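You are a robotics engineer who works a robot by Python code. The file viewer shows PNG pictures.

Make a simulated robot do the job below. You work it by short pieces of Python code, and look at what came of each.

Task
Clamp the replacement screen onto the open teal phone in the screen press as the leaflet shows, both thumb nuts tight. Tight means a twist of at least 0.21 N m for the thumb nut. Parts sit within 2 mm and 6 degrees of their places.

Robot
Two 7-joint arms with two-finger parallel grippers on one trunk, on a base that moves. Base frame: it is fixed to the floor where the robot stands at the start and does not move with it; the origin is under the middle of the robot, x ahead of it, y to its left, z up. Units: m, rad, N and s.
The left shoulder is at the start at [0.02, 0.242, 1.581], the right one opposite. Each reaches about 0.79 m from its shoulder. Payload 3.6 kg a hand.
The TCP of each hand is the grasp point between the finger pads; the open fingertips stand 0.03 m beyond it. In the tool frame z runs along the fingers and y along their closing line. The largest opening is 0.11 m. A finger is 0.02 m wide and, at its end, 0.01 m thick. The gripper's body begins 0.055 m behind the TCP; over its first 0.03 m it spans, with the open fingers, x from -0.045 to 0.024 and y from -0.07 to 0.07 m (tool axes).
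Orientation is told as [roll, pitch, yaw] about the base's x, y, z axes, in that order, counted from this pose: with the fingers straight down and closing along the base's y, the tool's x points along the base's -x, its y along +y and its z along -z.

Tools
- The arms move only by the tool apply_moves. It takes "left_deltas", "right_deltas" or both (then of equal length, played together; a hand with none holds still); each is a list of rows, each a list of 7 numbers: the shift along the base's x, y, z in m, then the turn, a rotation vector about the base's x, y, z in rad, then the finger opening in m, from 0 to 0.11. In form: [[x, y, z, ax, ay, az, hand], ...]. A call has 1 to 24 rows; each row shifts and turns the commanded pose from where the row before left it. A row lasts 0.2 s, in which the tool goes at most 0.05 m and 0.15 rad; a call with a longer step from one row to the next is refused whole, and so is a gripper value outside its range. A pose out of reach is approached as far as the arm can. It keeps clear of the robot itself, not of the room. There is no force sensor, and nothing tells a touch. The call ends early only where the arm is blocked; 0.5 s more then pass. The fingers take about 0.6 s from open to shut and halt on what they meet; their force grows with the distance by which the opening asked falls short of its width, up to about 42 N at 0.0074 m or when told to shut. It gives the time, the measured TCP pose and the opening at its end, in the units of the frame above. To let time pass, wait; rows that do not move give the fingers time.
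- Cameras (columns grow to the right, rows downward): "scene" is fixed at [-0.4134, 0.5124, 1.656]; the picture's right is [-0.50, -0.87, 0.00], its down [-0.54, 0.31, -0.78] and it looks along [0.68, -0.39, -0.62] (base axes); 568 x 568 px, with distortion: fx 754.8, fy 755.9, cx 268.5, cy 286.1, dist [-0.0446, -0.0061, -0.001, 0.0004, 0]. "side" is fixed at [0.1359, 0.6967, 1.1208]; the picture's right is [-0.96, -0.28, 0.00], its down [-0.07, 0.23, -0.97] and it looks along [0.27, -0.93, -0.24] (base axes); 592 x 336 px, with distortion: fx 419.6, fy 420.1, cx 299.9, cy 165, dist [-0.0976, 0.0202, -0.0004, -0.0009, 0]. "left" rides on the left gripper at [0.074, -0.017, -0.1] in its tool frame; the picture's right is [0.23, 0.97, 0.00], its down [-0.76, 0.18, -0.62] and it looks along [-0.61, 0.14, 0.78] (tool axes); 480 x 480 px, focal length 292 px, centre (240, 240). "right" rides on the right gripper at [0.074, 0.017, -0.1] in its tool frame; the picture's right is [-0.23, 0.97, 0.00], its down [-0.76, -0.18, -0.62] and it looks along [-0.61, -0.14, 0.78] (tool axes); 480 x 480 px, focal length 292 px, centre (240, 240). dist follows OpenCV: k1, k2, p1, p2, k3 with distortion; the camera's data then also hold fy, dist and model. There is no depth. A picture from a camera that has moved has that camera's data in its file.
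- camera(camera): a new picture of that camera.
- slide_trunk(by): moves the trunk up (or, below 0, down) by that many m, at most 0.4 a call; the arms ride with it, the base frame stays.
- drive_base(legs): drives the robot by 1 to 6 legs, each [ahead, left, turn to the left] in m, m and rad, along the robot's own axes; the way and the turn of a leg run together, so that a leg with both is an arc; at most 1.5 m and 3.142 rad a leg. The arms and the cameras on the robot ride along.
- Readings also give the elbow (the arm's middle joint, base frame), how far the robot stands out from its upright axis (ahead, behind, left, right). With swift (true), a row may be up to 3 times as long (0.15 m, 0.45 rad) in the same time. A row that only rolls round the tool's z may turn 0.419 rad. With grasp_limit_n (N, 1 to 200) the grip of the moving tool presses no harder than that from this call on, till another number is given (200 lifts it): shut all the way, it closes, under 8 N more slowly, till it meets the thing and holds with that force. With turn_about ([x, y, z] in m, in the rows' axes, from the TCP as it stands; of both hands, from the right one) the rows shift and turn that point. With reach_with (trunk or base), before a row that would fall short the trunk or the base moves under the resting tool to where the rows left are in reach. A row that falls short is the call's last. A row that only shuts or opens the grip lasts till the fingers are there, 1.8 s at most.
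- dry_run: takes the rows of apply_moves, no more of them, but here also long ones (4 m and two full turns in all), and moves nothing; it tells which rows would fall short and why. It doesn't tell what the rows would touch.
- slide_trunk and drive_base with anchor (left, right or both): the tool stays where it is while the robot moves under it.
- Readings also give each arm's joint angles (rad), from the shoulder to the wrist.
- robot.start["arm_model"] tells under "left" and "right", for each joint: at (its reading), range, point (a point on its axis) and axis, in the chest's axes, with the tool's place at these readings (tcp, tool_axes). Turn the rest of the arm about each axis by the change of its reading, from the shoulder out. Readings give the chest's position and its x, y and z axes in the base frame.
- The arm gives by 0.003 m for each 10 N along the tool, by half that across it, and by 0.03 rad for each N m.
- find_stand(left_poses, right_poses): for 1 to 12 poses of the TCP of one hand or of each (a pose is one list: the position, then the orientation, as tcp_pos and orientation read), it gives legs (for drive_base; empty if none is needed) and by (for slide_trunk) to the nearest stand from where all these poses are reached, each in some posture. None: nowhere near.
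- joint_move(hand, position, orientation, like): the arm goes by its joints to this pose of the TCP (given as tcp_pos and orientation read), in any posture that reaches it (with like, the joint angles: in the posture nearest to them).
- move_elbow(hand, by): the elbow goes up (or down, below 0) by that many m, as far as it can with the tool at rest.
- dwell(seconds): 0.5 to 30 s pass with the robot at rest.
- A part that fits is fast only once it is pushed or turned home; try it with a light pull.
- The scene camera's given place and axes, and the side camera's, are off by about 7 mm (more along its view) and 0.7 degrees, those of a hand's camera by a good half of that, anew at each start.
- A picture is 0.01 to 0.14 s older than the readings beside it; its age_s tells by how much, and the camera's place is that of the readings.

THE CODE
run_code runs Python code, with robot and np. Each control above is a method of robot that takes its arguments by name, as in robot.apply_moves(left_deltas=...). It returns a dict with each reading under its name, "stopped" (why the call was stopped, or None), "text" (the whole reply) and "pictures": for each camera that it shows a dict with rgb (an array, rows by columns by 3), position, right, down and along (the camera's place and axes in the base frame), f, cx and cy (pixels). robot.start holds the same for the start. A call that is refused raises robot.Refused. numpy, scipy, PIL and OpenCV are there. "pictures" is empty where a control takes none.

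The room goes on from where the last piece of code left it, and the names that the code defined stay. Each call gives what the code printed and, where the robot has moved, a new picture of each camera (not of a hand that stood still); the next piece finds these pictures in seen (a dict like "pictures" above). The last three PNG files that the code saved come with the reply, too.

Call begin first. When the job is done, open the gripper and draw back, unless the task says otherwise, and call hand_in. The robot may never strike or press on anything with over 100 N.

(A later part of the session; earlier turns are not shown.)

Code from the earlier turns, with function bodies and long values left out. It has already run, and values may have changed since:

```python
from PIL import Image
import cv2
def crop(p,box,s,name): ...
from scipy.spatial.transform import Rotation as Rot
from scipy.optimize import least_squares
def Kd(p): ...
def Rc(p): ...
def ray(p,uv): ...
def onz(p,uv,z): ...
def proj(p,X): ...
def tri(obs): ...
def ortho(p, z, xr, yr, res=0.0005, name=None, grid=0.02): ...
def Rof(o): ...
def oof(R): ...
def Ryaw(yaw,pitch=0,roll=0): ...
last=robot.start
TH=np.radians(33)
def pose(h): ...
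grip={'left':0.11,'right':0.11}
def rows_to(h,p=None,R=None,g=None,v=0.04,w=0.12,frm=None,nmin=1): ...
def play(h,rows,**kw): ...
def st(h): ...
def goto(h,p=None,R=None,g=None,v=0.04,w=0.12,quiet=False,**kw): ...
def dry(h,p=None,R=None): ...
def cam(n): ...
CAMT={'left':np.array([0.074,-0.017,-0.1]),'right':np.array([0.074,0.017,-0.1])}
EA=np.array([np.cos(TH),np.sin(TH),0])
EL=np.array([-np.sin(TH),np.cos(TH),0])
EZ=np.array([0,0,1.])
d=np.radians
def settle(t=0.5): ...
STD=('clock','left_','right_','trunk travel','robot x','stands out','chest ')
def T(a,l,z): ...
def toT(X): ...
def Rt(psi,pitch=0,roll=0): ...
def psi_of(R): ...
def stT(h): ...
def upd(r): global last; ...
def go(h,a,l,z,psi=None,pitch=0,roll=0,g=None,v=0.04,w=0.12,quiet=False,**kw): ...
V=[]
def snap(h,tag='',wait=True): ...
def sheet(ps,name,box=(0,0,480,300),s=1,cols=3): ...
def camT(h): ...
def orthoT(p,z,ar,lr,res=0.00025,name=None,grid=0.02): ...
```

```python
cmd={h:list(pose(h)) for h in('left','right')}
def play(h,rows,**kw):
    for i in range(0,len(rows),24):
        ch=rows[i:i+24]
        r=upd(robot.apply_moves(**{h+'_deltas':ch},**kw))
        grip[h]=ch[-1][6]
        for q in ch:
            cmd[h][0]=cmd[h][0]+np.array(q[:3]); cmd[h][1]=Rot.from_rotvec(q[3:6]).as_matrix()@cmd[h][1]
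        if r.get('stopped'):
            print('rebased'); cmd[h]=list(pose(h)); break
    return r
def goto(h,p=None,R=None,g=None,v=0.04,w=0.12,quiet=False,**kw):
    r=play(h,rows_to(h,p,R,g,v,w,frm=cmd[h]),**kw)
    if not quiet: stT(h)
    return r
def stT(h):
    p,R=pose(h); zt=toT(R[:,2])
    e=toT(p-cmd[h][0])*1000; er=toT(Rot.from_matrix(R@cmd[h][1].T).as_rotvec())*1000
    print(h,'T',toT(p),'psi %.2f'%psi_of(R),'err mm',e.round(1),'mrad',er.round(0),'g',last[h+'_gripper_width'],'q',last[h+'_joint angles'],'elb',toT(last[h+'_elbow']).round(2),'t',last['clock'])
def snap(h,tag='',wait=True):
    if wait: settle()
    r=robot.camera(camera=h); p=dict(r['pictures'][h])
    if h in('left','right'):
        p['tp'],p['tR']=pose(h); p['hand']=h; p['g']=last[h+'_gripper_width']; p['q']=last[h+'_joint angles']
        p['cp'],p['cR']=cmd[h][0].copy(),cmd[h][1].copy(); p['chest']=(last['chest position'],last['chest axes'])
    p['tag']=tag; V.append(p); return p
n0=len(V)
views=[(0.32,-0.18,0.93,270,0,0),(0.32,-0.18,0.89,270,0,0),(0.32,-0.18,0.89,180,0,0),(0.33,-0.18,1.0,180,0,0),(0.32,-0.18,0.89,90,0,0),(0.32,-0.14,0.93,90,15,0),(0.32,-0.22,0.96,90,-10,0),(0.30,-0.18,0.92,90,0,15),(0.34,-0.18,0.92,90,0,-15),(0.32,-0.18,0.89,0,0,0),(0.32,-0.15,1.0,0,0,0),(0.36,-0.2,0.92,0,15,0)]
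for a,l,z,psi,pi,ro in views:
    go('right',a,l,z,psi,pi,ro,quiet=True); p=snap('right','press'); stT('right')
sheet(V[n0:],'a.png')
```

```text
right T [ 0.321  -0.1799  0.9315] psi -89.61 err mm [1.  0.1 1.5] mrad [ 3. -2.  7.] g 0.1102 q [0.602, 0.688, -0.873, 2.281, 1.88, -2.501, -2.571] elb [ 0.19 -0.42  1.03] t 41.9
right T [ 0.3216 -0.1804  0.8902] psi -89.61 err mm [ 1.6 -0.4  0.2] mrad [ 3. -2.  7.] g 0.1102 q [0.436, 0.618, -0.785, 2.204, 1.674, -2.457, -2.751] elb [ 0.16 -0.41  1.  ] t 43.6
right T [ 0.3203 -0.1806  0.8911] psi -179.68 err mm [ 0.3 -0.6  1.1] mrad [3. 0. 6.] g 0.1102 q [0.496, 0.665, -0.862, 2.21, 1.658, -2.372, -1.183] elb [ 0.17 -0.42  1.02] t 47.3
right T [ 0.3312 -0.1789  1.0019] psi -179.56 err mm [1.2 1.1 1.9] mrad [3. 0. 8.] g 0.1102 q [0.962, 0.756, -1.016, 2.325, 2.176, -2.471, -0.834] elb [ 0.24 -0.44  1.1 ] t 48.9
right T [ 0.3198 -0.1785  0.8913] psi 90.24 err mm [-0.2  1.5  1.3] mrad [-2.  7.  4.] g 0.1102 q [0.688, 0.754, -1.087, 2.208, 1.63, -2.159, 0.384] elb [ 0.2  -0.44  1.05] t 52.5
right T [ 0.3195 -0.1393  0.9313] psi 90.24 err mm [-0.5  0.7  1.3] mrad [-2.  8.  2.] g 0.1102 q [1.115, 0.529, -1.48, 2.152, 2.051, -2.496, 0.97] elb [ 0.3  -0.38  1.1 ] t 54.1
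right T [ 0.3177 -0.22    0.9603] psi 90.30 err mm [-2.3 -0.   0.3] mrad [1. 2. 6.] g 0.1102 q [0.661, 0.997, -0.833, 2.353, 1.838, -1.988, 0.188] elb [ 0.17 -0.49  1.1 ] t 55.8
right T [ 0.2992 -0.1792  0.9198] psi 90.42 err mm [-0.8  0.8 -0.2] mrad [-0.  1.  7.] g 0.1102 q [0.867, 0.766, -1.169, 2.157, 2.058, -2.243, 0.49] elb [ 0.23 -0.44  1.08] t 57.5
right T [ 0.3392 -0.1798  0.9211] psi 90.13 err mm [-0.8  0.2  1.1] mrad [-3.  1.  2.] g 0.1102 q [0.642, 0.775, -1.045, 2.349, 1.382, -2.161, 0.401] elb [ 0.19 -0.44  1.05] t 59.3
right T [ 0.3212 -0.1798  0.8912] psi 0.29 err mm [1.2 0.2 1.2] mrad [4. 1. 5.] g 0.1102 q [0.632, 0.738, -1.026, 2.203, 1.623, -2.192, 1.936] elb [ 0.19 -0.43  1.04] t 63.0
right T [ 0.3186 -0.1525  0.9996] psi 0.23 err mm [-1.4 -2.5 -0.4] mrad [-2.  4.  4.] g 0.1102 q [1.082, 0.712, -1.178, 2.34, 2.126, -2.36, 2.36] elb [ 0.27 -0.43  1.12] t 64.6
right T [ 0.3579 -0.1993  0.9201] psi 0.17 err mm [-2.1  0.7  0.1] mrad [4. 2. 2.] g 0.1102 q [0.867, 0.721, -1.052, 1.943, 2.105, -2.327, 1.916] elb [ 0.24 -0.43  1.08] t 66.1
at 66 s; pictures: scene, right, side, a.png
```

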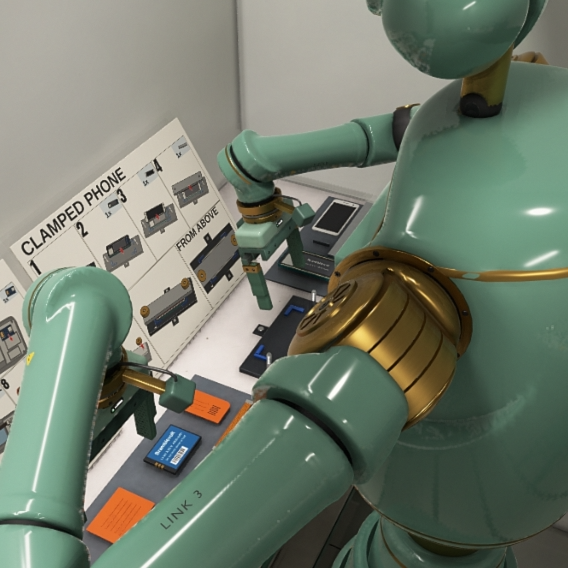

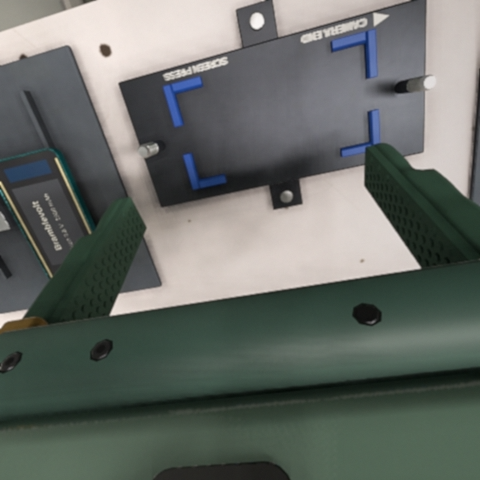

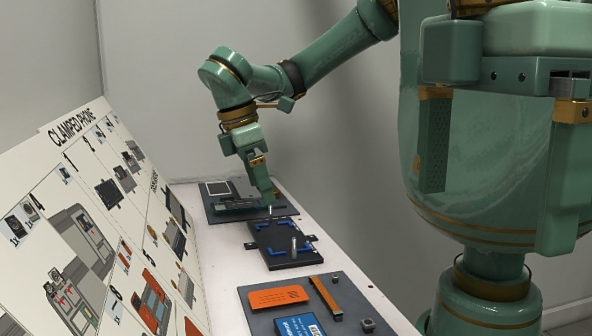

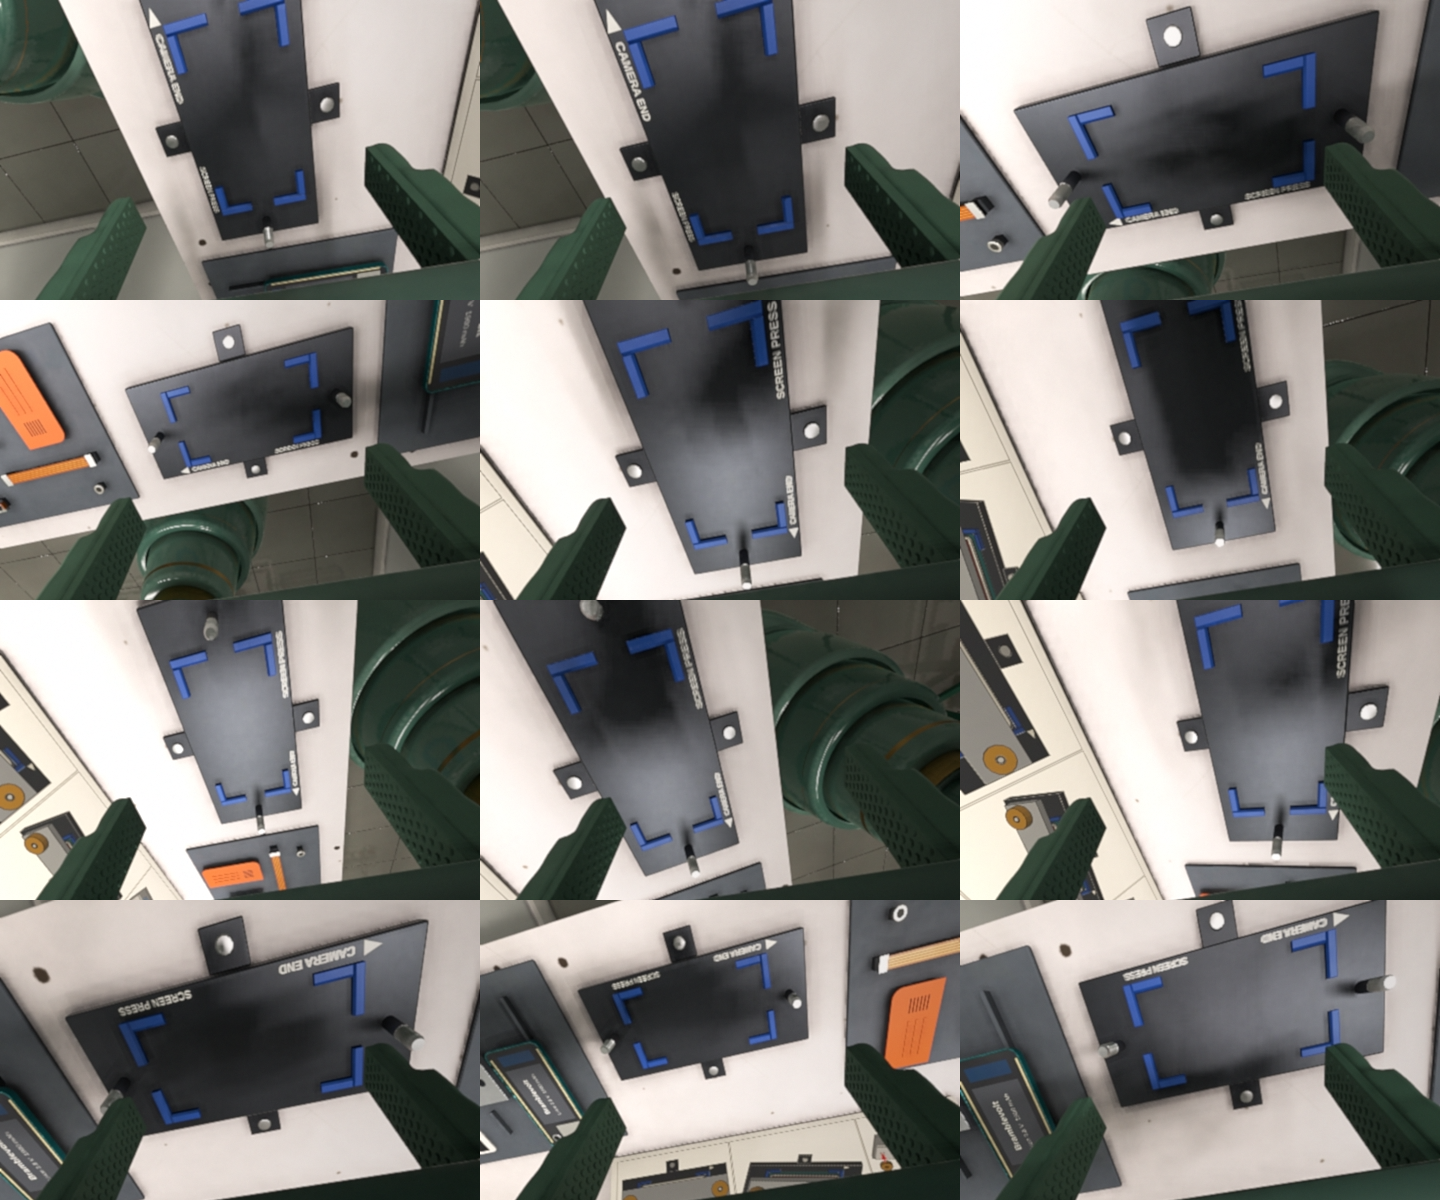

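```python
from scipy import ndimage as ndi
MT=np.array([EA,EL,EZ])  # base -> table
def camposeT(p): return MT@np.array(p['position']),MT@Rc(p)
def prj(C,R,X,f=291.8):
    c=(X-C)@R; return np.stack([f*c[...,0]/c[...,2]+239.5,f*c[...,1]/c[...,2]+239.5],-1)
def chans(p):
    if 'ch' not in p:
        im=p['rgb'].astype(np.float32)
        p['ch']={'g':im.mean(2),'b':im[...,2]-im[...,0],'y':(im[...,0]+im[...,1])/2-im[...,2],'t':(im[...,1]+im[...,2])/2-im[...,0],'r':im[...,0]}
    return p['ch']
def gmask(p):
    if 'mask' not in p:
        im=cv2.GaussianBlur(p['rgb'].astype(np.float32),(0,0),1.5)
        m=np.zeros((480,480),np.uint8)
        if p['hand']=='right':
            cv2.fillPoly(m,[np.array([[0,328],[480,254],[480,480],[0,480]])],1)
        else:
            cv2.fillPoly(m,[np.array([[0,260],[480,335],[480,480],[0,480]])],1)
        gr=((im[...,1]-np.maximum(im[...,0],im[...,2]))>0.1*im[...,1]+1)&(im[...,1]<150)
        gr[:120]=0
        lab,n=ndi.label(gr|(m>0)); m=(lab==lab[470,100])
        p['mask']=ndi.binary_dilation(m,iterations=5)
    return p['mask']
def Rz2(t): c,s=np.cos(t),np.sin(t); return np.array([[c,-s,0],[s,c,0],[0,0,1]])
# an edge: (P0(2),P1(2),n(2),ztop,zbot,channel,polarity(+1: inside higher),nsamples)
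def press_edges(m):
    hl,hw,H,tw,te,tt,il,iw,bt,e1,e2,bh=[m[k] for k in 'hl hw H tw te tt il iw bt e1 e2 bh'.split()]
    E=[]
    for s in(1,-1):
        for t in(1,-1):
            E.append(((s*hw,t*(tw+0.006)),(s*hw,t*(hl-0.005)),(s,0),0,-H,'g',-1,14))
            E.append(((t*0.002,s*hl),(t*(hw-0.005),s*hl),(0,s),0,-H,'g',-1,8))
            E.append(((s*(hw+0.011),t*tw),(s*(te-0.003),t*tw),(0,t),-H+tt,-H,'g',-1,3))
            # brackets
            E.append(((s*(iw+bt),t*(e1+0.003)),(s*(iw+bt),t*(il+bt-0.003)),(s,0),bh,0,'b',1,5))
            E.append(((s*iw,t*(e1+0.003)),(s*iw,t*(il-0.005)),(-s,0),bh,0,'b',1,4))
            E.append(((s*(e2+0.003),t*(il+bt)),(s*(iw+bt-0.003),t*(il+bt)),(0,t),bh,0,'b',1,5))
            E.append(((s*(e2+0.003),t*il),(s*(iw-0.005),t*il),(0,-t),bh,0,'b',1,4))
            E.append(((s*(iw+bt*.4),t*e1),(s*(iw+bt*.6),t*e1),(0,-t),bh,0,'b',1,1))
            E.append(((s*e2,t*(il+bt*.4)),(s*e2,t*(il+bt*.6)),(-s,0),bh,0,'b',1,1))
        E.append(((s*te,-tw+0.003),(s*te,tw-0.003),(s,0),-H+tt,-H,'g',-1,5))
    return E
def expand(E):
    P=[];D=[];N=[];Z=[];ch=[];pol=[]
    for p0,p1,n,zt,zb,c,po,k in E:
        p0=np.array(p0,float);p1=np.array(p1,float)
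        for t in (np.arange(k)+.5)/k:
            P.append(p0+(p1-p0)*t);N.append(n);Z.append((zt,zb));ch.append(c);pol.append(po)
    return np.array(P),np.array(N,float),np.array(Z,float),ch,np.array(pol)
def place(ex,o,R,C,side=None):
    P,N,Z,_,_=ex
    Cl=(C-o)@R
    if side is None: side=(((Cl[:2]-P)*N).sum(1)>0)
    z=np.where(side,Z[:,1],Z[:,0])
    X=np.c_[P,z]@R.T+o; Nw=np.c_[N,np.zeros(len(N))]@R.T; Tw=np.c_[-N[:,1],N[:,0],np.zeros(len(N))]@R.T
    return X,Nw,Tw,side
def measure(p,C,R,ex,o,Ro,rng=4,extra=None,thr={'g':8,'b':4,'y':5,'t':3,'r':6},usemask=True):
    X,Nw,Tw,side=place(ex,o,Ro,C)
    u=prj(C,R,X); t=prj(C,R,X+Tw*1e-3)-u; t/=np.linalg.norm(t,axis=1)[:,None]
    n=np.c_[-t[:,1],t[:,0]]; n*=np.sign(((prj(C,R,X+Nw*1e-3)-u)*n).sum(1))[:,None]
    ok=(u>3).all(1)&(u<476).all(1)&(((X-C)@R)[:,2]>0.02)
    M=gmask(p) if usemask else np.zeros((480,480),bool)
    if extra is not None: M=M|extra
    ss=np.arange(-rng-1,rng+1.01,0.25); out=np.zeros_like(u); CH=chans(p)
    for i in np.where(ok)[0]:
        if M[int(u[i,1]),int(u[i,0])]: ok[i]=False; continue
        pts=u[i]+ss[:,None,None]*n[i]+np.array([-1.5,-.5,.5,1.5])[None,:,None]*t[i]
        v=ndi.map_coordinates(CH[ex[3][i]],[pts[...,1],pts[...,0]],order=1,mode='nearest').mean(1)
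        gq=-ex[4][i]*ndi.gaussian_filter1d(v,2.5,order=1)*4
        k=4+np.argmax(gq[4:-4])
        if gq[k]<thr[ex[3][i]] or k in(4,len(ss)-5): ok[i]=False; continue
        dd=0.5*(gq[k-1]-gq[k+1])/(gq[k-1]-2*gq[k]+gq[k+1]-1e-9)
        out[i]=u[i]+(ss[k]+dd*0.25)*n[i]
    return dict(ok=ok,u=out,n=n,side=side)
def eres(ms,C,R,ex,o,Ro):
    X,_,_,_=place(ex,o,Ro,C,ms['side']); k=ms['ok']
    return ((prj(C,R,X[k])-ms['u'][k])*ms['n'][k]).sum(1)
def studmask(C,R,o,Ro,sl=0.085,h=0.032,r=0.007):
    m=np.zeros((480,480),np.uint8)
    for s in(1,-1):
        pts=np.array([[r*np.cos(t),s*sl+r*np.sin(t),z] for t in np.arange(0,6.28,.5) for z in(0,h)])@Ro.T+o
        u=prj(C,R,pts)
        if np.abs(u).max()<5000: cv2.fillConvexPoly(m,cv2.convexHull(u.astype(np.int32)),1)
    return m>0
def pert(C,R,x): return C+R@x[:3],R@Rot.from_rotvec(x[3:6]).as_matrix()
pm=dict(hl=0.100,hw=0.0455,H=0.010,tw=0.0113,te=0.068,tt=0.003,il=0.0645,iw=0.032,bt=0.005,e1=0.0435,e2=0.010,bh=0.004)
po=np.array([0.3243,-0.179,0.812]); ppsi=d(-0.3)
PV=[p for p in V if p['tag'].startswith('press')]
for p in PV:
    C,R=camposeT(p); C=C+MT@p['tR']@np.array([-0.0046,-0.0038,0])
    ex=expand(press_edges(pm))
    for rng in(7,4,2.5):
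        ms=measure(p,C,R,ex,po,Rz2(ppsi),rng,studmask(C,R,po,Rz2(ppsi)))
        s=least_squares(lambda x:np.r_[eres(ms,*pert(C,R,x),ex,po,Rz2(ppsi)),x[:3]/0.005,x[3:]/0.02],np.zeros(6),loss='soft_l1',f_scale=0.5,x_scale=0.001)
        C,R=pert(C,R,s.x)
    p['C'],p['R']=C,R
    print(ms['ok'].sum(),np.std(s.fun[:-6]).round(2),(C-camposeT(p)[0])*1000)
```

```text
171 0.78 [ 2.3635 -1.4544 -1.603 ]
170 0.9 [ 2.3236 -0.907  -1.9459]
163 0.84 [ 3.7687  0.2145 -2.4947]
165 0.9 [-2.0065  0.8554 -3.2114]
177 0.91 [-2.6661  0.2846 -1.4836]
162 0.89 [-4.3549  1.6149 -1.5186]
153 0.78 [-2.5091 -0.3293 -2.7854]
149 0.87 [-3.4145 -1.9116 -1.3838]
148 0.6 [-5.2576  0.6869 -0.9021]
185 0.73 [ 1.4159  1.2152 -2.5582]
159 0.94 [ 3.5942  1.3118 -0.9989]
157 0.84 [ 4.8061  9.1455 -0.5583]
166 0.72 [ 3.3233 -0.1275 -2.5317]
157 0.9 [ 3.3771  0.6649 -2.0716]
132 0.9 [ 6.3647  1.5509 -0.5911]
152 0.83 [ 5.4477  0.1953 -1.5743]
187 0.67 [-0.3081  2.3409 -2.6133]
164 0.8 [ 5.2823 -3.6548 -0.5004]
at 66 s; pictures: none, as the robot has not moved
```

```python
import time
from scipy.sparse import lil_matrix
def bundle(views,m,keys,edgef,o,Ro,maskf,iters=2,rng=2.5):
    for it in range(iters):
        ex=expand(edgef(m))
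        MS=[measure(p,p['C'],p['R'],ex,o,Ro,rng,maskf(p)) for p in views]
        nk=len(keys)
        def f(x):
            mm=dict(m); mm.update({k:m[k]+x[i] for i,k in enumerate(keys)}); e=expand(edgef(mm))
            return np.concatenate([eres(ms,*pert(p['C'],p['R'],x[nk+6*j:nk+6*j+6]),e,o,Ro) for j,(p,ms) in enumerate(zip(views,MS))])
        ns=[ms['ok'].sum() for ms in MS]; J=lil_matrix((sum(ns),nk+6*len(views)),dtype=int); r0=0
        for j,n in enumerate(ns): J[r0:r0+n,:nk]=1; J[r0:r0+n,nk+6*j:nk+6*j+6]=1; r0+=n
        s=least_squares(f,np.zeros(nk+6*len(views)),jac_sparsity=J,loss='soft_l1',f_scale=0.3,x_scale='jac',max_nfev=30)
        for i,k in enumerate(keys): m[k]+=s.x[i]
        for j,p in enumerate(views): p['C'],p['R']=pert(p['C'],p['R'],s.x[nk+6*j:nk+6*j+6])
        print('rms',s.fun.std().round(3),'med',np.median(np.abs(s.fun)).round(3),{k:round(v*1000,2) for k,v in m.items()})
t0=time.time()
bundle(PV,pm,[k for k in pm if k!='hl'],press_edges,po,Rz2(ppsi),lambda p:studmask(p['C'],p['R'],po,Rz2(ppsi)),3)
print(time.time()-t0)
def draw(p,C,R,exs,box,s,name=None):
    im=np.array(Image.fromarray(p['rgb']).crop(box).resize((int((box[2]-box[0])*s),int((box[3]-box[1])*s)),Image.BICUBIC))
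    for ex,o,Ro,col in exs:
        X=place(ex,o,Ro,C)[0] if isinstance(ex,tuple) else ex@Ro.T+o
        for u in (prj(C,R,X)+0.5-box[:2])*s-0.5:
            if np.abs(u).max()<1e4: cv2.circle(im,(int(u[0]*16),int(u[1]*16)),20,col,-1,cv2.LINE_AA,4)
    if name: Image.fromarray(im).save(name)
    return im
p=PV[8]; draw(p,p['C'],p['R'],[(expand(press_edges(pm)),po,Rz2(ppsi),(255,0,0))],(40,0,440,240),3.6,'a.png');
```

```text
rms 0.34 med 0.165 {'hl': 100.0, 'hw': np.float64(45.81), 'H': np.float64(10.88), 'tw': np.float64(11.78), 'te': np.float64(68.42), 'tt': np.float64(3.77), 'il': np.float64(63.62), 'iw': np.float64(30.61), 'bt': np.float64(5.59), 'e1': np.float64(43.2), 'e2': np.float64(9.97), 'bh': np.float64(4.58)}
rms 0.372 med 0.184 {'hl': 100.0, 'hw': np.float64(45.83), 'H': np.float64(10.91), 'tw': np.float64(11.8), 'te': np.float64(68.45), 'tt': np.float64(3.79), 'il': np.float64(63.59), 'iw': np.float64(30.49), 'bt': np.float64(5.63), 'e1': np.float64(43.16), 'e2': np.float64(9.99), 'bh': np.float64(4.61)}
rms 0.372 med 0.184 {'hl': 100.0, 'hw': np.float64(45.83), 'H': np.float64(10.91), 'tw': np.float64(11.8), 'te': np.float64(68.45), 'tt': np.float64(3.79), 'il': np.float64(63.59), 'iw': np.float64(30.49), 'bt': np.float64(5.63), 'e1': np.float64(43.16), 'e2': np.float64(9.99), 'bh': np.float64(4.61)}
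6.508064031600952
at 66 s; pictures: a.png
```

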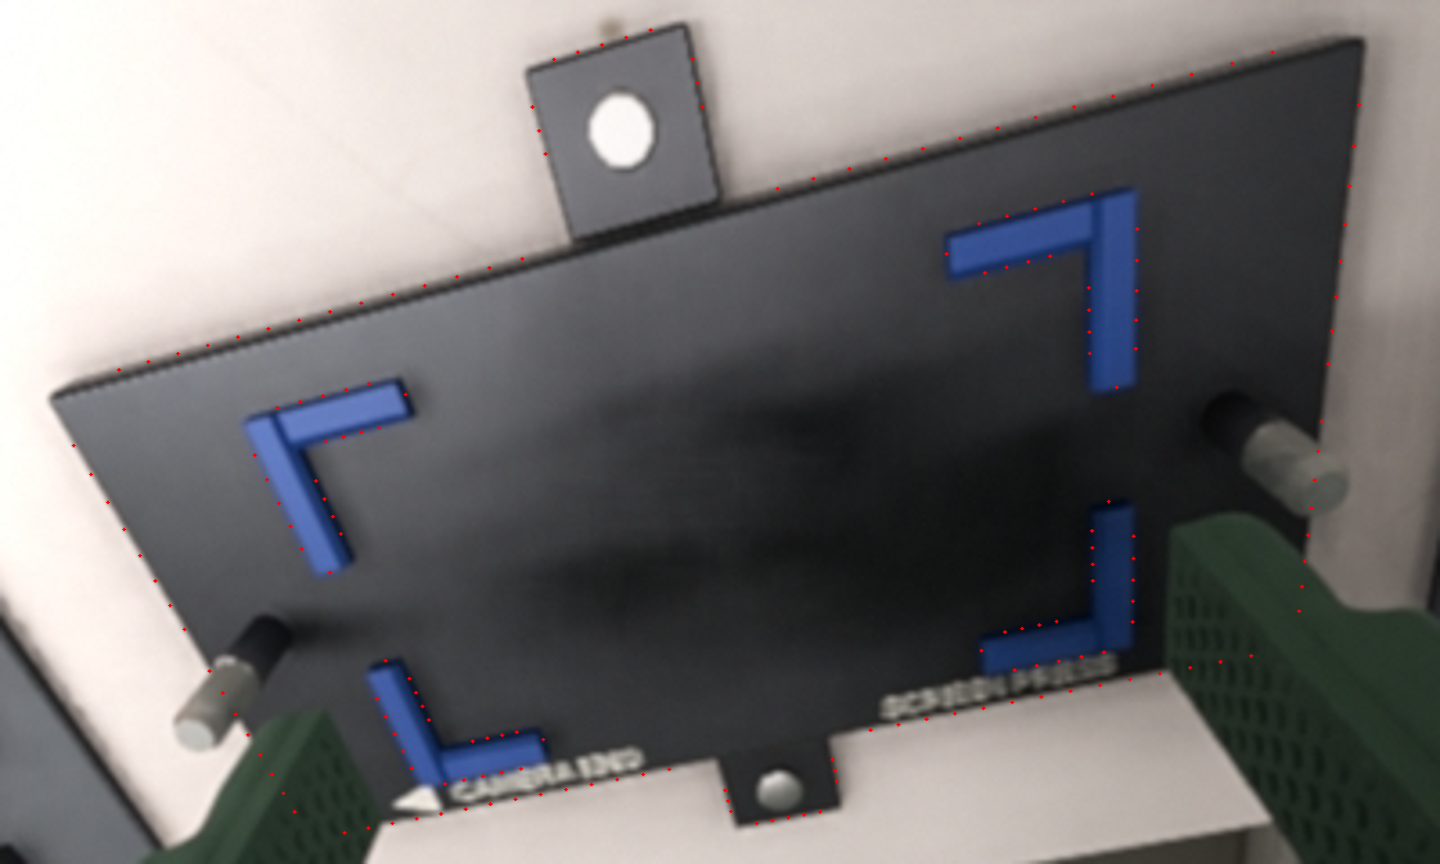

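```python
def nomR(h):
    # nominal camera axes in tool frame: mean over readings
    ps=[p for p in V if p.get('hand')==h]
    return Rot.from_matrix([p['tR'].T@Rc(p) for p in ps]).mean().as_matrix(), np.mean([p['tR'].T@(p['position']-p['tp']) for p in ps],0)
RN,tN=nomR('right'); print(RN,tN)
def src(p,k):
    if k=='tcp': return MT@p['tp'],MT@p['tR']
    if k=='cmd': return MT@p['cp'],MT@p['cR']
    if k=='cam':
        C,R=camposeT(p); Rt_=R@RN.T; return C-Rt_@CAMT['right'],Rt_
def he_res(x,views,k,wr=1/0.003,wp=1/0.0008):
    out=[]
    Rw=Rot.from_rotvec(x[3:6]).as_matrix(); Rh=RN@Rot.from_rotvec(x[9:12]).as_matrix(); th=CAMT['right']+x[6:9]
    for p in views:
        C=(1+x[12])*Rw@(p['C']-po)+po+x[:3]; R=Rw@p['R']
        Rt_=R@Rh.T; tp=C-Rt_@th
        p0,R0_=src(p,k)
        out.append(np.r_[(tp-p0)*wp,Rot.from_matrix(Rt_@R0_.T).as_rotvec()*wr])
    return np.array(out)
for k,vs in(('tcp',PV),('cam',PV),('cmd',PV[6:])):
    s=least_squares(lambda x:he_res(x,vs,k).ravel(),np.zeros(13),x_scale=0.001)
    cov=np.linalg.inv(s.jac.T@s.jac)
    print(k,(s.x*1000).round(1),'\n sd',(np.sqrt(np.diag(cov))*1000).round(1)); r=he_res(s.x,vs,k,1000,1000); print(r.std(0)); print(r.round(1))
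```

```text
[[-0.2274 -0.7618 -0.6066]
 [ 0.9738 -0.1778 -0.1417]
 [ 0.0001 -0.6229  0.7823]] [ 0.074   0.0168 -0.1   ]
tcp [ -1.3   1.7   1.    1.9   0.4  12.4  -3.6  -3.2   2.4  -8.1  -1.3  -1.9 -10.2] 
 sd [0.2 0.2 1.5 0.7 0.7 4.7 0.4 0.4 1.7 0.7 3.  3.8 5.2]
[0.8408 0.5298 0.7299 3.6338 4.1494 1.6801]
[[  0.9  -0.1   0.2  -0.   -4.2  -0.6]
 [ -1.3   0.2  -0.4   3.3 -10.   -1.9]
 [  0.3  -0.5   0.5  -1.8   1.4  -0.2]
 [ -1.   -0.6  -1.8   2.1   3.1  -1.7]
 [ -0.5  -0.4  -1.    2.5   1.8  -0.2]
 [  0.1   0.1   0.   -0.7   3.3   1.1]
 [ -0.7  -0.5  -0.1   3.9  -0.3   1. ]
 [ -0.2  -0.    1.1   4.9   0.2   0.8]
 [ -0.7  -0.    0.5   1.2  -2.5  -0.9]
 [  2.1  -0.2  -0.7  -1.4   4.6  -0.8]
 [  0.2   0.2   0.4  -0.6  -0.    0.7]
 [  0.4   1.6  -0.2 -12.6  -0.9   0.7]
 [  0.4   0.5  -0.   -0.6   1.    1.7]
 [ -0.2  -0.6   1.6  -0.7   1.7   4.4]
 [  1.2   0.    0.4  -1.3   2.4   0.4]
 [ -0.1   0.2  -0.3   0.3   0.3  -3.5]
 [ -1.2   0.7  -0.2  -0.6  -9.7  -1.7]
 [  0.2  -0.6   0.1   2.8   6.1   0.8]]
cam [-0.6  0.2  2.1  2.2  0.  12.8 -3.  -3.1  0.9 -8.2 -1.1 -2.3 -8.1] 
 sd [0.2 0.2 1.5 0.7 0.7 4.7 0.4 0.4 1.7 0.7 3.  3.8 5.2]
[0.9631 0.6177 0.6789 4.2732 4.0217 1.346 ]
[[ -1.4  -0.3  -0.4   2.7  -4.7  -0.9]
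 [ -0.9   0.2   0.2   2.1 -10.1  -2.4]
 [  0.1  -0.5  -0.5  -2.3   2.1   0.6]
 [ -0.   -0.2  -1.2   1.9   1.1  -0.5]
 [  0.   -0.5  -0.1   4.2   3.2  -0.3]
 [ -0.2  -0.2  -0.1  -1.2   1.6   1.7]
 [  0.2  -0.4  -0.6   3.4  -1.9  -0.1]
 [ -1.4  -0.8   1.    5.3   1.3   0. ]
 [ -0.4  -0.3  -0.1   3.   -0.3  -0.8]
 [  1.3  -0.2  -1.2   0.9   4.2   1.2]
 [  0.1  -0.    1.2  -2.    2.2   0.8]
 [ -0.1   1.4   0.  -14.4   1.6  -1.1]
 [ -0.2  -0.1  -0.2   2.    1.2   2.4]
 [ -0.1  -0.2   0.8  -2.2   2.1   2.7]
 [  2.1   0.5   0.5  -0.9   1.7  -0.6]
 [  1.7  -0.    0.    0.2  -1.8  -2.2]
 [ -1.4   1.7  -0.4  -3.3  -8.5  -0.6]
 [  0.6  -0.3   1.    2.8   5.7  -0.2]]
cmd [-1.2  1.3 -1.2  0.7 -0.8 16.6 -3.4 -3.8  2.1 -4.2  5.5 -8.7 -4.8] 
 sd [0.3 0.3 1.5 0.9 0.9 4.8 0.5 0.4 1.7 0.9 3.  3.9 5.2]
[1.5011 1.145  0.5654 4.5252 4.1307 2.6067]
[[  0.1  -0.8   0.4   2.1  -1.5   2.4]
 [  1.3  -0.8   0.1   3.2  -1.    2.2]
 [ -0.4  -0.8   0.4   4.9  -0.   -0.7]
 [  3.3   1.    0.6   2.2   7.    1.4]
 [  0.3   1.5   0.5  -0.3   3.9  -0.5]
 [ -0.1   2.4   0.1 -12.5   1.3  -1.8]
 [ -1.6  -0.   -0.5   3.2   1.7   1.7]
 [ -0.7  -0.1   0.2  -0.9  -0.2   5.7]
 [  0.6   0.1   0.5   0.4   0.1  -1.5]
 [  1.3  -0.   -0.3   1.2  -3.4  -3.9]
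 [ -2.7  -2.1  -1.3  -5.7 -10.4  -3.1]
 [ -1.3  -0.4  -0.8   1.2   3.6  -1.8]]
at 66 s; pictures: none, as the robot has not moved
```

```python
go('right',0.42,-0.22,0.93,0,0,0)
FV=[]
for g in(0.11,0.08,0.055,0.03,0.008):
    go('right',0.42,-0.22,0.93,0,0,0,g=g,quiet=True); settle(); FV.append(snap('right','fing')); print(FV[-1]['g'])
go('right',0.38,-0.22,0.93,0,0,0,g=0.11)
HE={'right':(CAMT['right']+np.array([-0.0033,-0.0032,0.0015]),RN@Rot.from_rotvec([-0.008,-0.001,-0.002]).as_matrix())}
ims=[]
for p in (FV[0],FV[2],FV[3]):
    g=p['g']; pts=np.array([[x,s*g/2,z] for s in(1,-1) for x in(-.01,.01) for z in (0.03,0.02,0.01,0)])
    ims.append(draw(p,*HE['right'],[(pts,np.zeros(3),np.eye(3),(255,0,0))],(90,125,420,275),4.4))
Image.fromarray(np.vstack(ims)).save('a.png')
```

```text
right T [ 0.4195 -0.2197  0.932 ] psi 0.17 err mm [-0.5  0.3  2. ] mrad [ 0. -0.  3.] g 0.1102 q [0.787, 0.698, -0.859, 1.934, 1.82, -2.297, 1.742] elb [ 0.23 -0.43  1.06] t 67.2
0.1102
0.0798
0.0549
0.0299
0.0079
right T [ 0.3798 -0.2207  0.9314] psi 0.23 err mm [-0.2 -0.7  1.4] mrad [5. 3. 4.] g 0.1098 q [0.742, 0.78, -0.888, 2.087, 1.827, -2.265, 1.819] elb [ 0.21 -0.45  1.07] t 76.0
at 76 s; pictures: scene, right, side, a.png
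```

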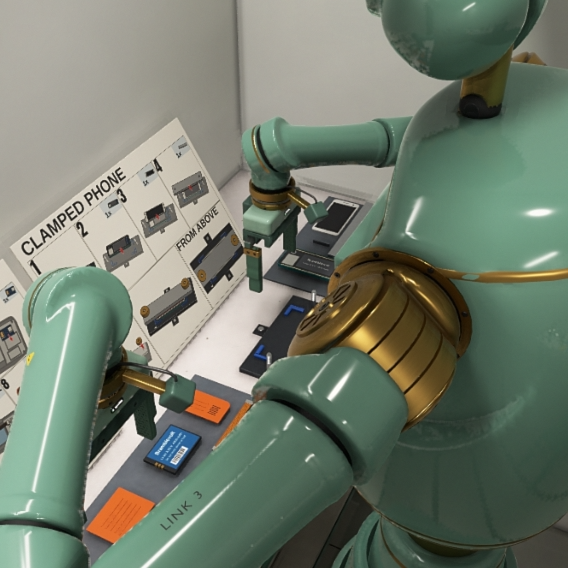

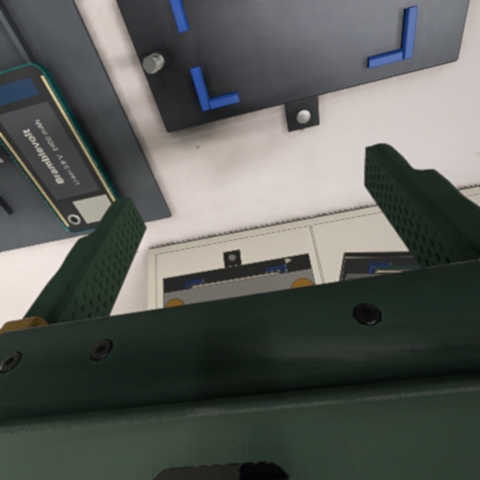

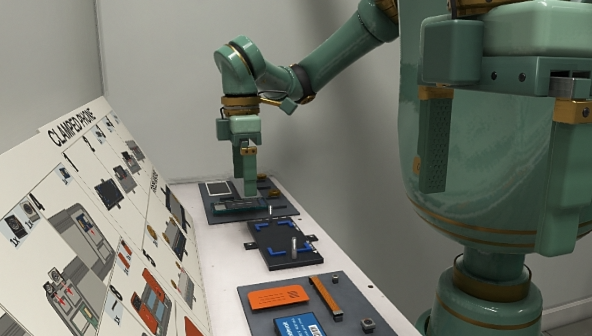

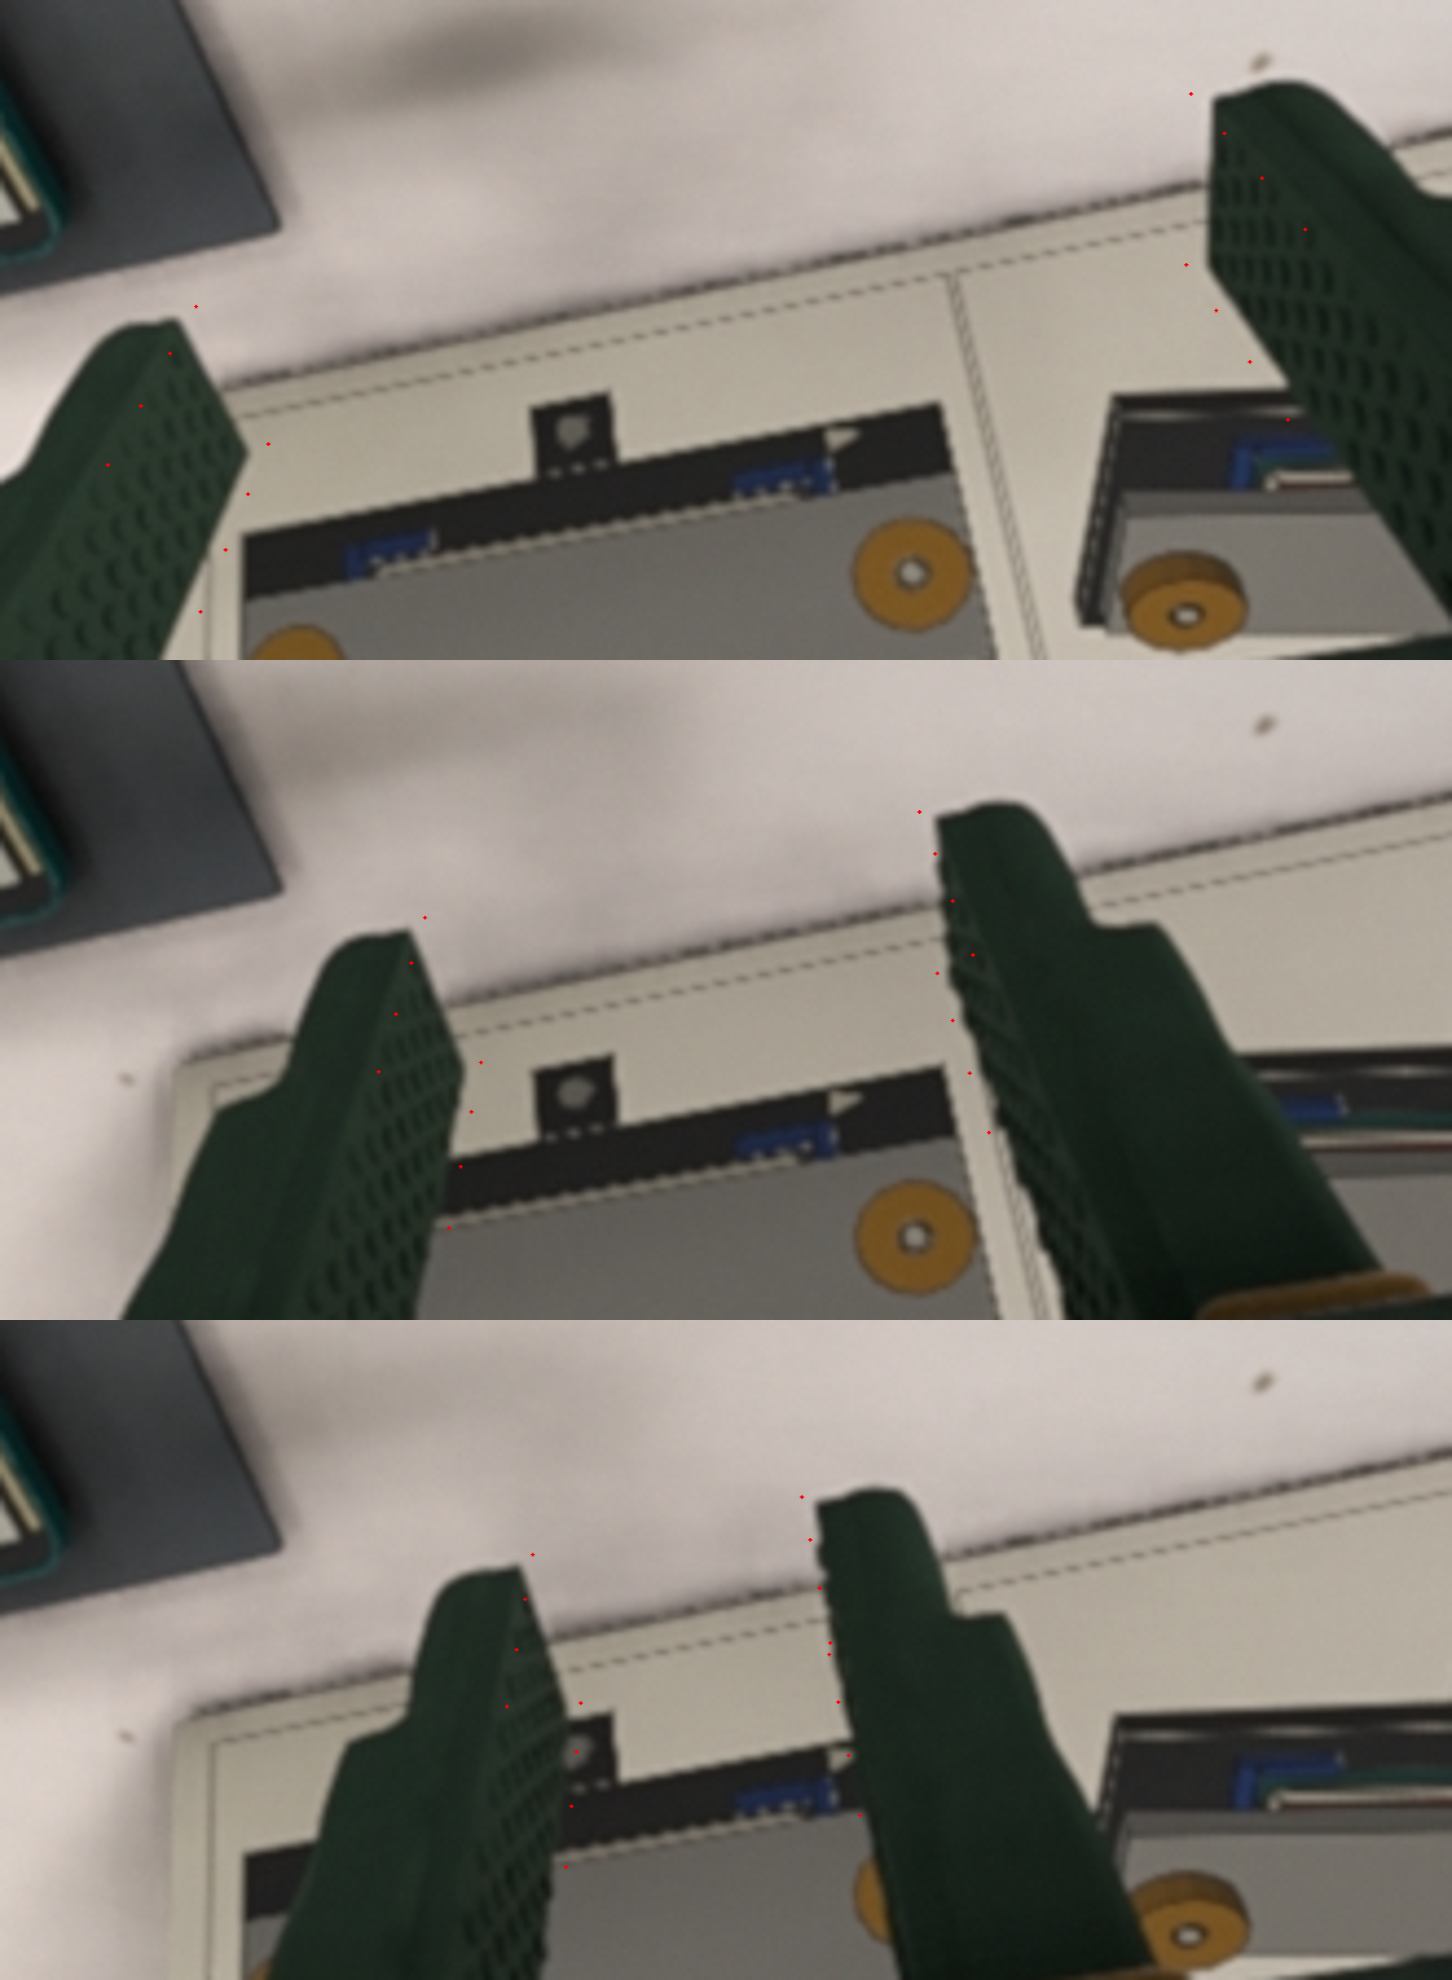

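```python
fo=[(0.1102,-1,1,178,319),(0.1102,-1,-1,249,453),(0.1102,1,1,1213,99),(0.1102,1,-1,1208,267),(0.0549,-1,1,410,270),(0.0549,-1,-1,465,413),(0.0549,1,1,936,157),(0.0299,-1,1,520,245),(0.0299,-1,-1,568,392),(0.0299,1,1,816,183)]
fo=np.array(fo,float); fuv=(fo[:,3:5]+.5)/4.4+[90,125]-.5
def fres(th,Rh,y):
    X=np.c_[fo[:,2]*(0.01+y[0]),fo[:,1]*(fo[:,0]/2+y[1]),np.full(len(fo),0.03+y[2])]
    return (prj(th,Rh,X)-fuv).ravel()
ex=expand(press_edges(pm))
for p in PV: p['ms']=measure(p,p['C'],p['R'],ex,po,Rz2(ppsi),2.5,studmask(p['C'],p['R'],po,Rz2(ppsi)))
keys=list(pm); nk=len(keys)
def unpack(x):
    mm={k:pm[k]+x[i] for i,k in enumerate(keys)}; y=x[nk:]
    o=po+y[:3]; ps=ppsi+y[3]; th=CAMT['right']+y[4:7]; Rh=RN@Rot.from_rotvec(y[7:10]).as_matrix()
    return mm,o,ps,th,Rh,y[10:13],y[13:].reshape(-1,6)
def F(x):
    mm,o,ps,th,Rh,yf,dv=unpack(x); e=expand(press_edges(mm)); out=[fres(th,Rh,yf)/0.3,yf/[0.001,0.003,0.001]]
    for p,q in zip(PV,dv):
        t0,R0_=src(p,'tcp'); t1,R1_=src(p,'cam')
        tp=t0+q[:3]; Rt_=Rot.from_rotvec(q[3:]).as_matrix()@R0_
        r=eres(p['ms'],tp+Rt_@th,Rt_@Rh,e,o,Rz2(ps))/0.3
        r=np.sign(r)*np.sqrt(2*(np.sqrt(1+r*r)-1))/2.5   # robust, and down-weighted for correlated edge bias
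        out+=[r,q[:3]/0.0008,q[3:]/0.002,(tp-t1)/0.0008,Rot.from_matrix(Rt_@R1_.T).as_rotvec()/0.002]
    return np.concatenate(out)
x0=np.zeros(nk+13+6*len(PV)); x0[nk:nk+10]=[-.001,.001,.001,0.012,-.0033,-.0032,.001,-.008,0,0]
t0=time.time(); s=least_squares(F,x0,x_scale=0.001,max_nfev=15); print(time.time()-t0,s.cost)
mm,o,ps,th,Rh,yf,dv=unpack(s.x)
print({k:round(float(v)*1000,2) for k,v in mm.items()}); print(o,np.degrees(ps),th,s.x[nk+7:nk+10],yf); print((np.sqrt(np.diag(np.linalg.inv(s.jac.T@s.jac)))[nk:nk+13]*1000).round(2)); print(fres(th,Rh,yf).round(1)); print((dv*1000).round(1)); print(dv.std(0))
```

```text
26.56525206565857 280.51198536940177
{'hl': 99.03, 'hw': 45.36, 'H': 10.61, 'tw': 11.72, 'te': 67.76, 'tt': 3.49, 'il': 62.92, 'iw': 30.15, 'bt': 5.56, 'e1': 42.72, 'e2': 9.84, 'bh': 4.72}
[ 0.3233 -0.178   0.8109] 0.43391706658599527 [ 0.0698  0.0136 -0.0958] [-0.0055 -0.0008 -0.0021] [-0.0003  0.0013  0.    ]
[0.14 0.15 0.84 1.3  0.22 0.18 0.8  0.94 1.17 0.98 0.06 0.1  0.74]
[-0.  -0.   0.3  0.2  0.1 -0.1 -0.2  0.1 -0.  -0.1  0.2 -0.3  0.1  0.1 -0.2  0.3 -0.1 -0.   0.   0. ]
[[ 1.7 -0.7  0.1 -1.3 -0.2 -0.3]
 [ 0.2 -0.3 -0.3  1.4 -0.5 -0.9]
 [ 0.4 -1.3  0.3 -0.3 -0.4 -0.4]
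 [-0.8 -1.  -1.5 -0.1  1.3 -1.2]
 [-0.5 -0.7 -0.9 -0.6 -0.5 -0. ]
 [ 0.2 -0.8  0.   0.   0.9  0.1]
 [-0.3 -0.8 -0.2  0.5  0.7  0.6]
 [ 0.1 -0.3  0.9 -0.  -0.2  0.6]
 [-0.2 -0.6  0.4 -0.8 -1.3 -0.6]
 [ 1.2 -0.8 -0.5 -1.3 -0.8 -1.1]
 [ 0.4 -0.7  0.2  0.8 -1.3  0.3]
 [ 0.6 -0.4 -0.   0.4 -1.5  1.5]
 [ 0.5 -0.3 -0.  -1.2 -0.1  0.4]
 [ 0.4 -1.4  1.2  0.4 -0.7  2.5]
 [ 0.7 -0.8  0.2 -0.  -0.2  0.7]
 [ 0.2 -0.5 -0.3  0.2  0.5 -1.9]
 [ 0.8 -0.7  0.1  2.2 -1.2 -1. ]
 [ 0.3 -1.1  0.1  0.2  0.2  0.7]]
[0.0006 0.0003 0.0006 0.0009 0.0008 0.001 ]
at 76 s; pictures: none, as the robot has not moved
```

```python
pm={k:float(v) for k,v in mm.items()}; po=o.copy(); ppsi=float(ps); HE['right']=(th.copy(),Rh.copy())
BIAS={'right':dv.mean(0)[:3]}
def toolest(p):
    h=p['hand']; RNh=RN if h=='right' else RNL
    t0,R0_=MT@p['tp'],MT@p['tR']
    C,R=camposeT(p); R1_=R@RNh.T; t1=C-R1_@CAMT[h]
    return (t0+t1)/2, Rot.from_matrix([R0_,R1_]).mean().as_matrix()
def camest(p):
    t,R=toolest(p); th,Rh=HE[p['hand']]; return t+R@th,R@Rh
def setcam(p): p['C'],p['R']=camest(p); return p
def orth(p,z,ar,lr,res=0.00025,name=None,grid=0.02):
    As=np.arange(ar[1],ar[0],-res); Ls=np.arange(lr[1],lr[0],-res)
    Ag,Lg=np.meshgrid(As,Ls,indexing='ij')
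    uv=prj(p['C'],p['R'],np.stack([Ag,Lg,np.full_like(Ag,z)],-1)).astype(np.float32)
    im=cv2.remap(np.ascontiguousarray(p['rgb']),uv[...,0],uv[...,1],cv2.INTER_CUBIC)
    if grid:
        for x in np.arange(np.ceil(ar[0]/grid)*grid,ar[1],grid):
            r=int(round((ar[1]-x)/res)); cv2.line(im,(0,r),(8,r),(255,0,0),1); cv2.putText(im,'%.3f'%x,(10,r+4),0,0.35,(255,0,0),1)
        for y in np.arange(np.ceil(lr[0]/grid)*grid,lr[1],grid):
            c=int(round((lr[1]-y)/res)); cv2.line(im,(c,0),(c,8),(255,0,0),1); cv2.putText(im,'%.3f'%y,(c-18,20),0,0.35,(255,0,0),1)
    if name: Image.fromarray(im).save(name)
    return im
MV=[]
for a,l,z,psi in [(0.36,-0.35,0.92,0),(0.40,-0.37,0.95,60),(0.37,-0.36,0.92,90),(0.37,-0.42,0.95,150),(0.36,-0.48,0.93,180),(0.36,-0.48,0.95,90),(0.33,-0.50,0.93,0),(0.36,-0.48,0.93,-60),(0.34,-0.50,0.92,-90)]:
    go('right',a,l,z,psi,quiet=True); MV.append(setcam(snap('right','mat'))); stT('right')
sheet(MV,'a.png')
```

```text
right T [ 0.3603 -0.3513  0.9217] psi 0.23 err mm [ 0.3 -1.3  1.7] mrad [-1. -0.  4.] g 0.1098 q [0.422, 1.103, -0.564, 2.08, 1.744, -1.984, 1.34] elb [ 0.12 -0.52  1.11] t 77.8
right T [ 0.3988 -0.3704  0.951 ] psi 60.45 err mm [-1.2 -0.4  1. ] mrad [-4.  2.  8.] g 0.1098 q [0.538, 1.026, -0.503, 1.95, 1.876, -2.182, 0.288] elb [ 0.15 -0.5   1.1 ] t 80.4
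right T [ 0.3694 -0.3598  0.9203] psi 90.19 err mm [-0.6  0.2  0.3] mrad [-3.  1.  3.] g 0.1098 q [0.347, 1.012, -0.417, 2.033, 1.758, -2.115, -0.246] elb [ 0.12 -0.5   1.09] t 82.3
right T [ 0.3701 -0.418   0.9502] psi -209.59 err mm [0.1 2.  0.2] mrad [-4.  1.  7.] g 0.1098 q [0.243, 1.058, -0.166, 1.972, 1.874, -2.201, -1.424] elb [ 0.1  -0.51  1.1 ] t 85.2
right T [ 0.3597 -0.4808  0.9286] psi -179.85 err mm [-0.3 -0.8 -1.4] mrad [ 0. -2.  3.] g 0.1098 q [0.066, 0.988, 0.091, 1.847, 1.792, -2.199, -2.197] elb [ 0.07 -0.5   1.08] t 87.0
right T [ 0.3599 -0.4802  0.9501] psi 90.19 err mm [-0.1 -0.2  0.1] mrad [-3.  3.  3.] g 0.1098 q [0.086, 1.19, -0.035, 1.868, 1.859, -2.012, -0.632] elb [ 0.08 -0.53  1.13] t 90.7
right T [ 0.3298 -0.5011  0.9305] psi 0.12 err mm [-0.2 -1.1  0.5] mrad [3. 0. 2.] g 0.1098 q [-0.258, 1.306, 0.138, 1.878, 1.796, -1.726, 0.777] elb [ 0.04 -0.54  1.17] t 94.4
right T [ 0.3597 -0.4807  0.9313] psi -59.81 err mm [-0.3 -0.7  1.3] mrad [2. 0. 3.] g 0.1098 q [0.14, 1.299, -0.239, 1.834, 1.803, -1.761, 1.897] elb [ 0.08 -0.54  1.16] t 97.2
right T [ 0.3401 -0.5004  0.9208] psi -89.72 err mm [ 0.1 -0.4  0.8] mrad [4. 1. 5.] g 0.1098 q [-0.072, 1.419, -0.159, 1.834, 1.791, -1.546, 2.302] elb [ 0.07 -0.55  1.19] t 99.4
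at 99 s; pictures: scene, right, side, a.png
```

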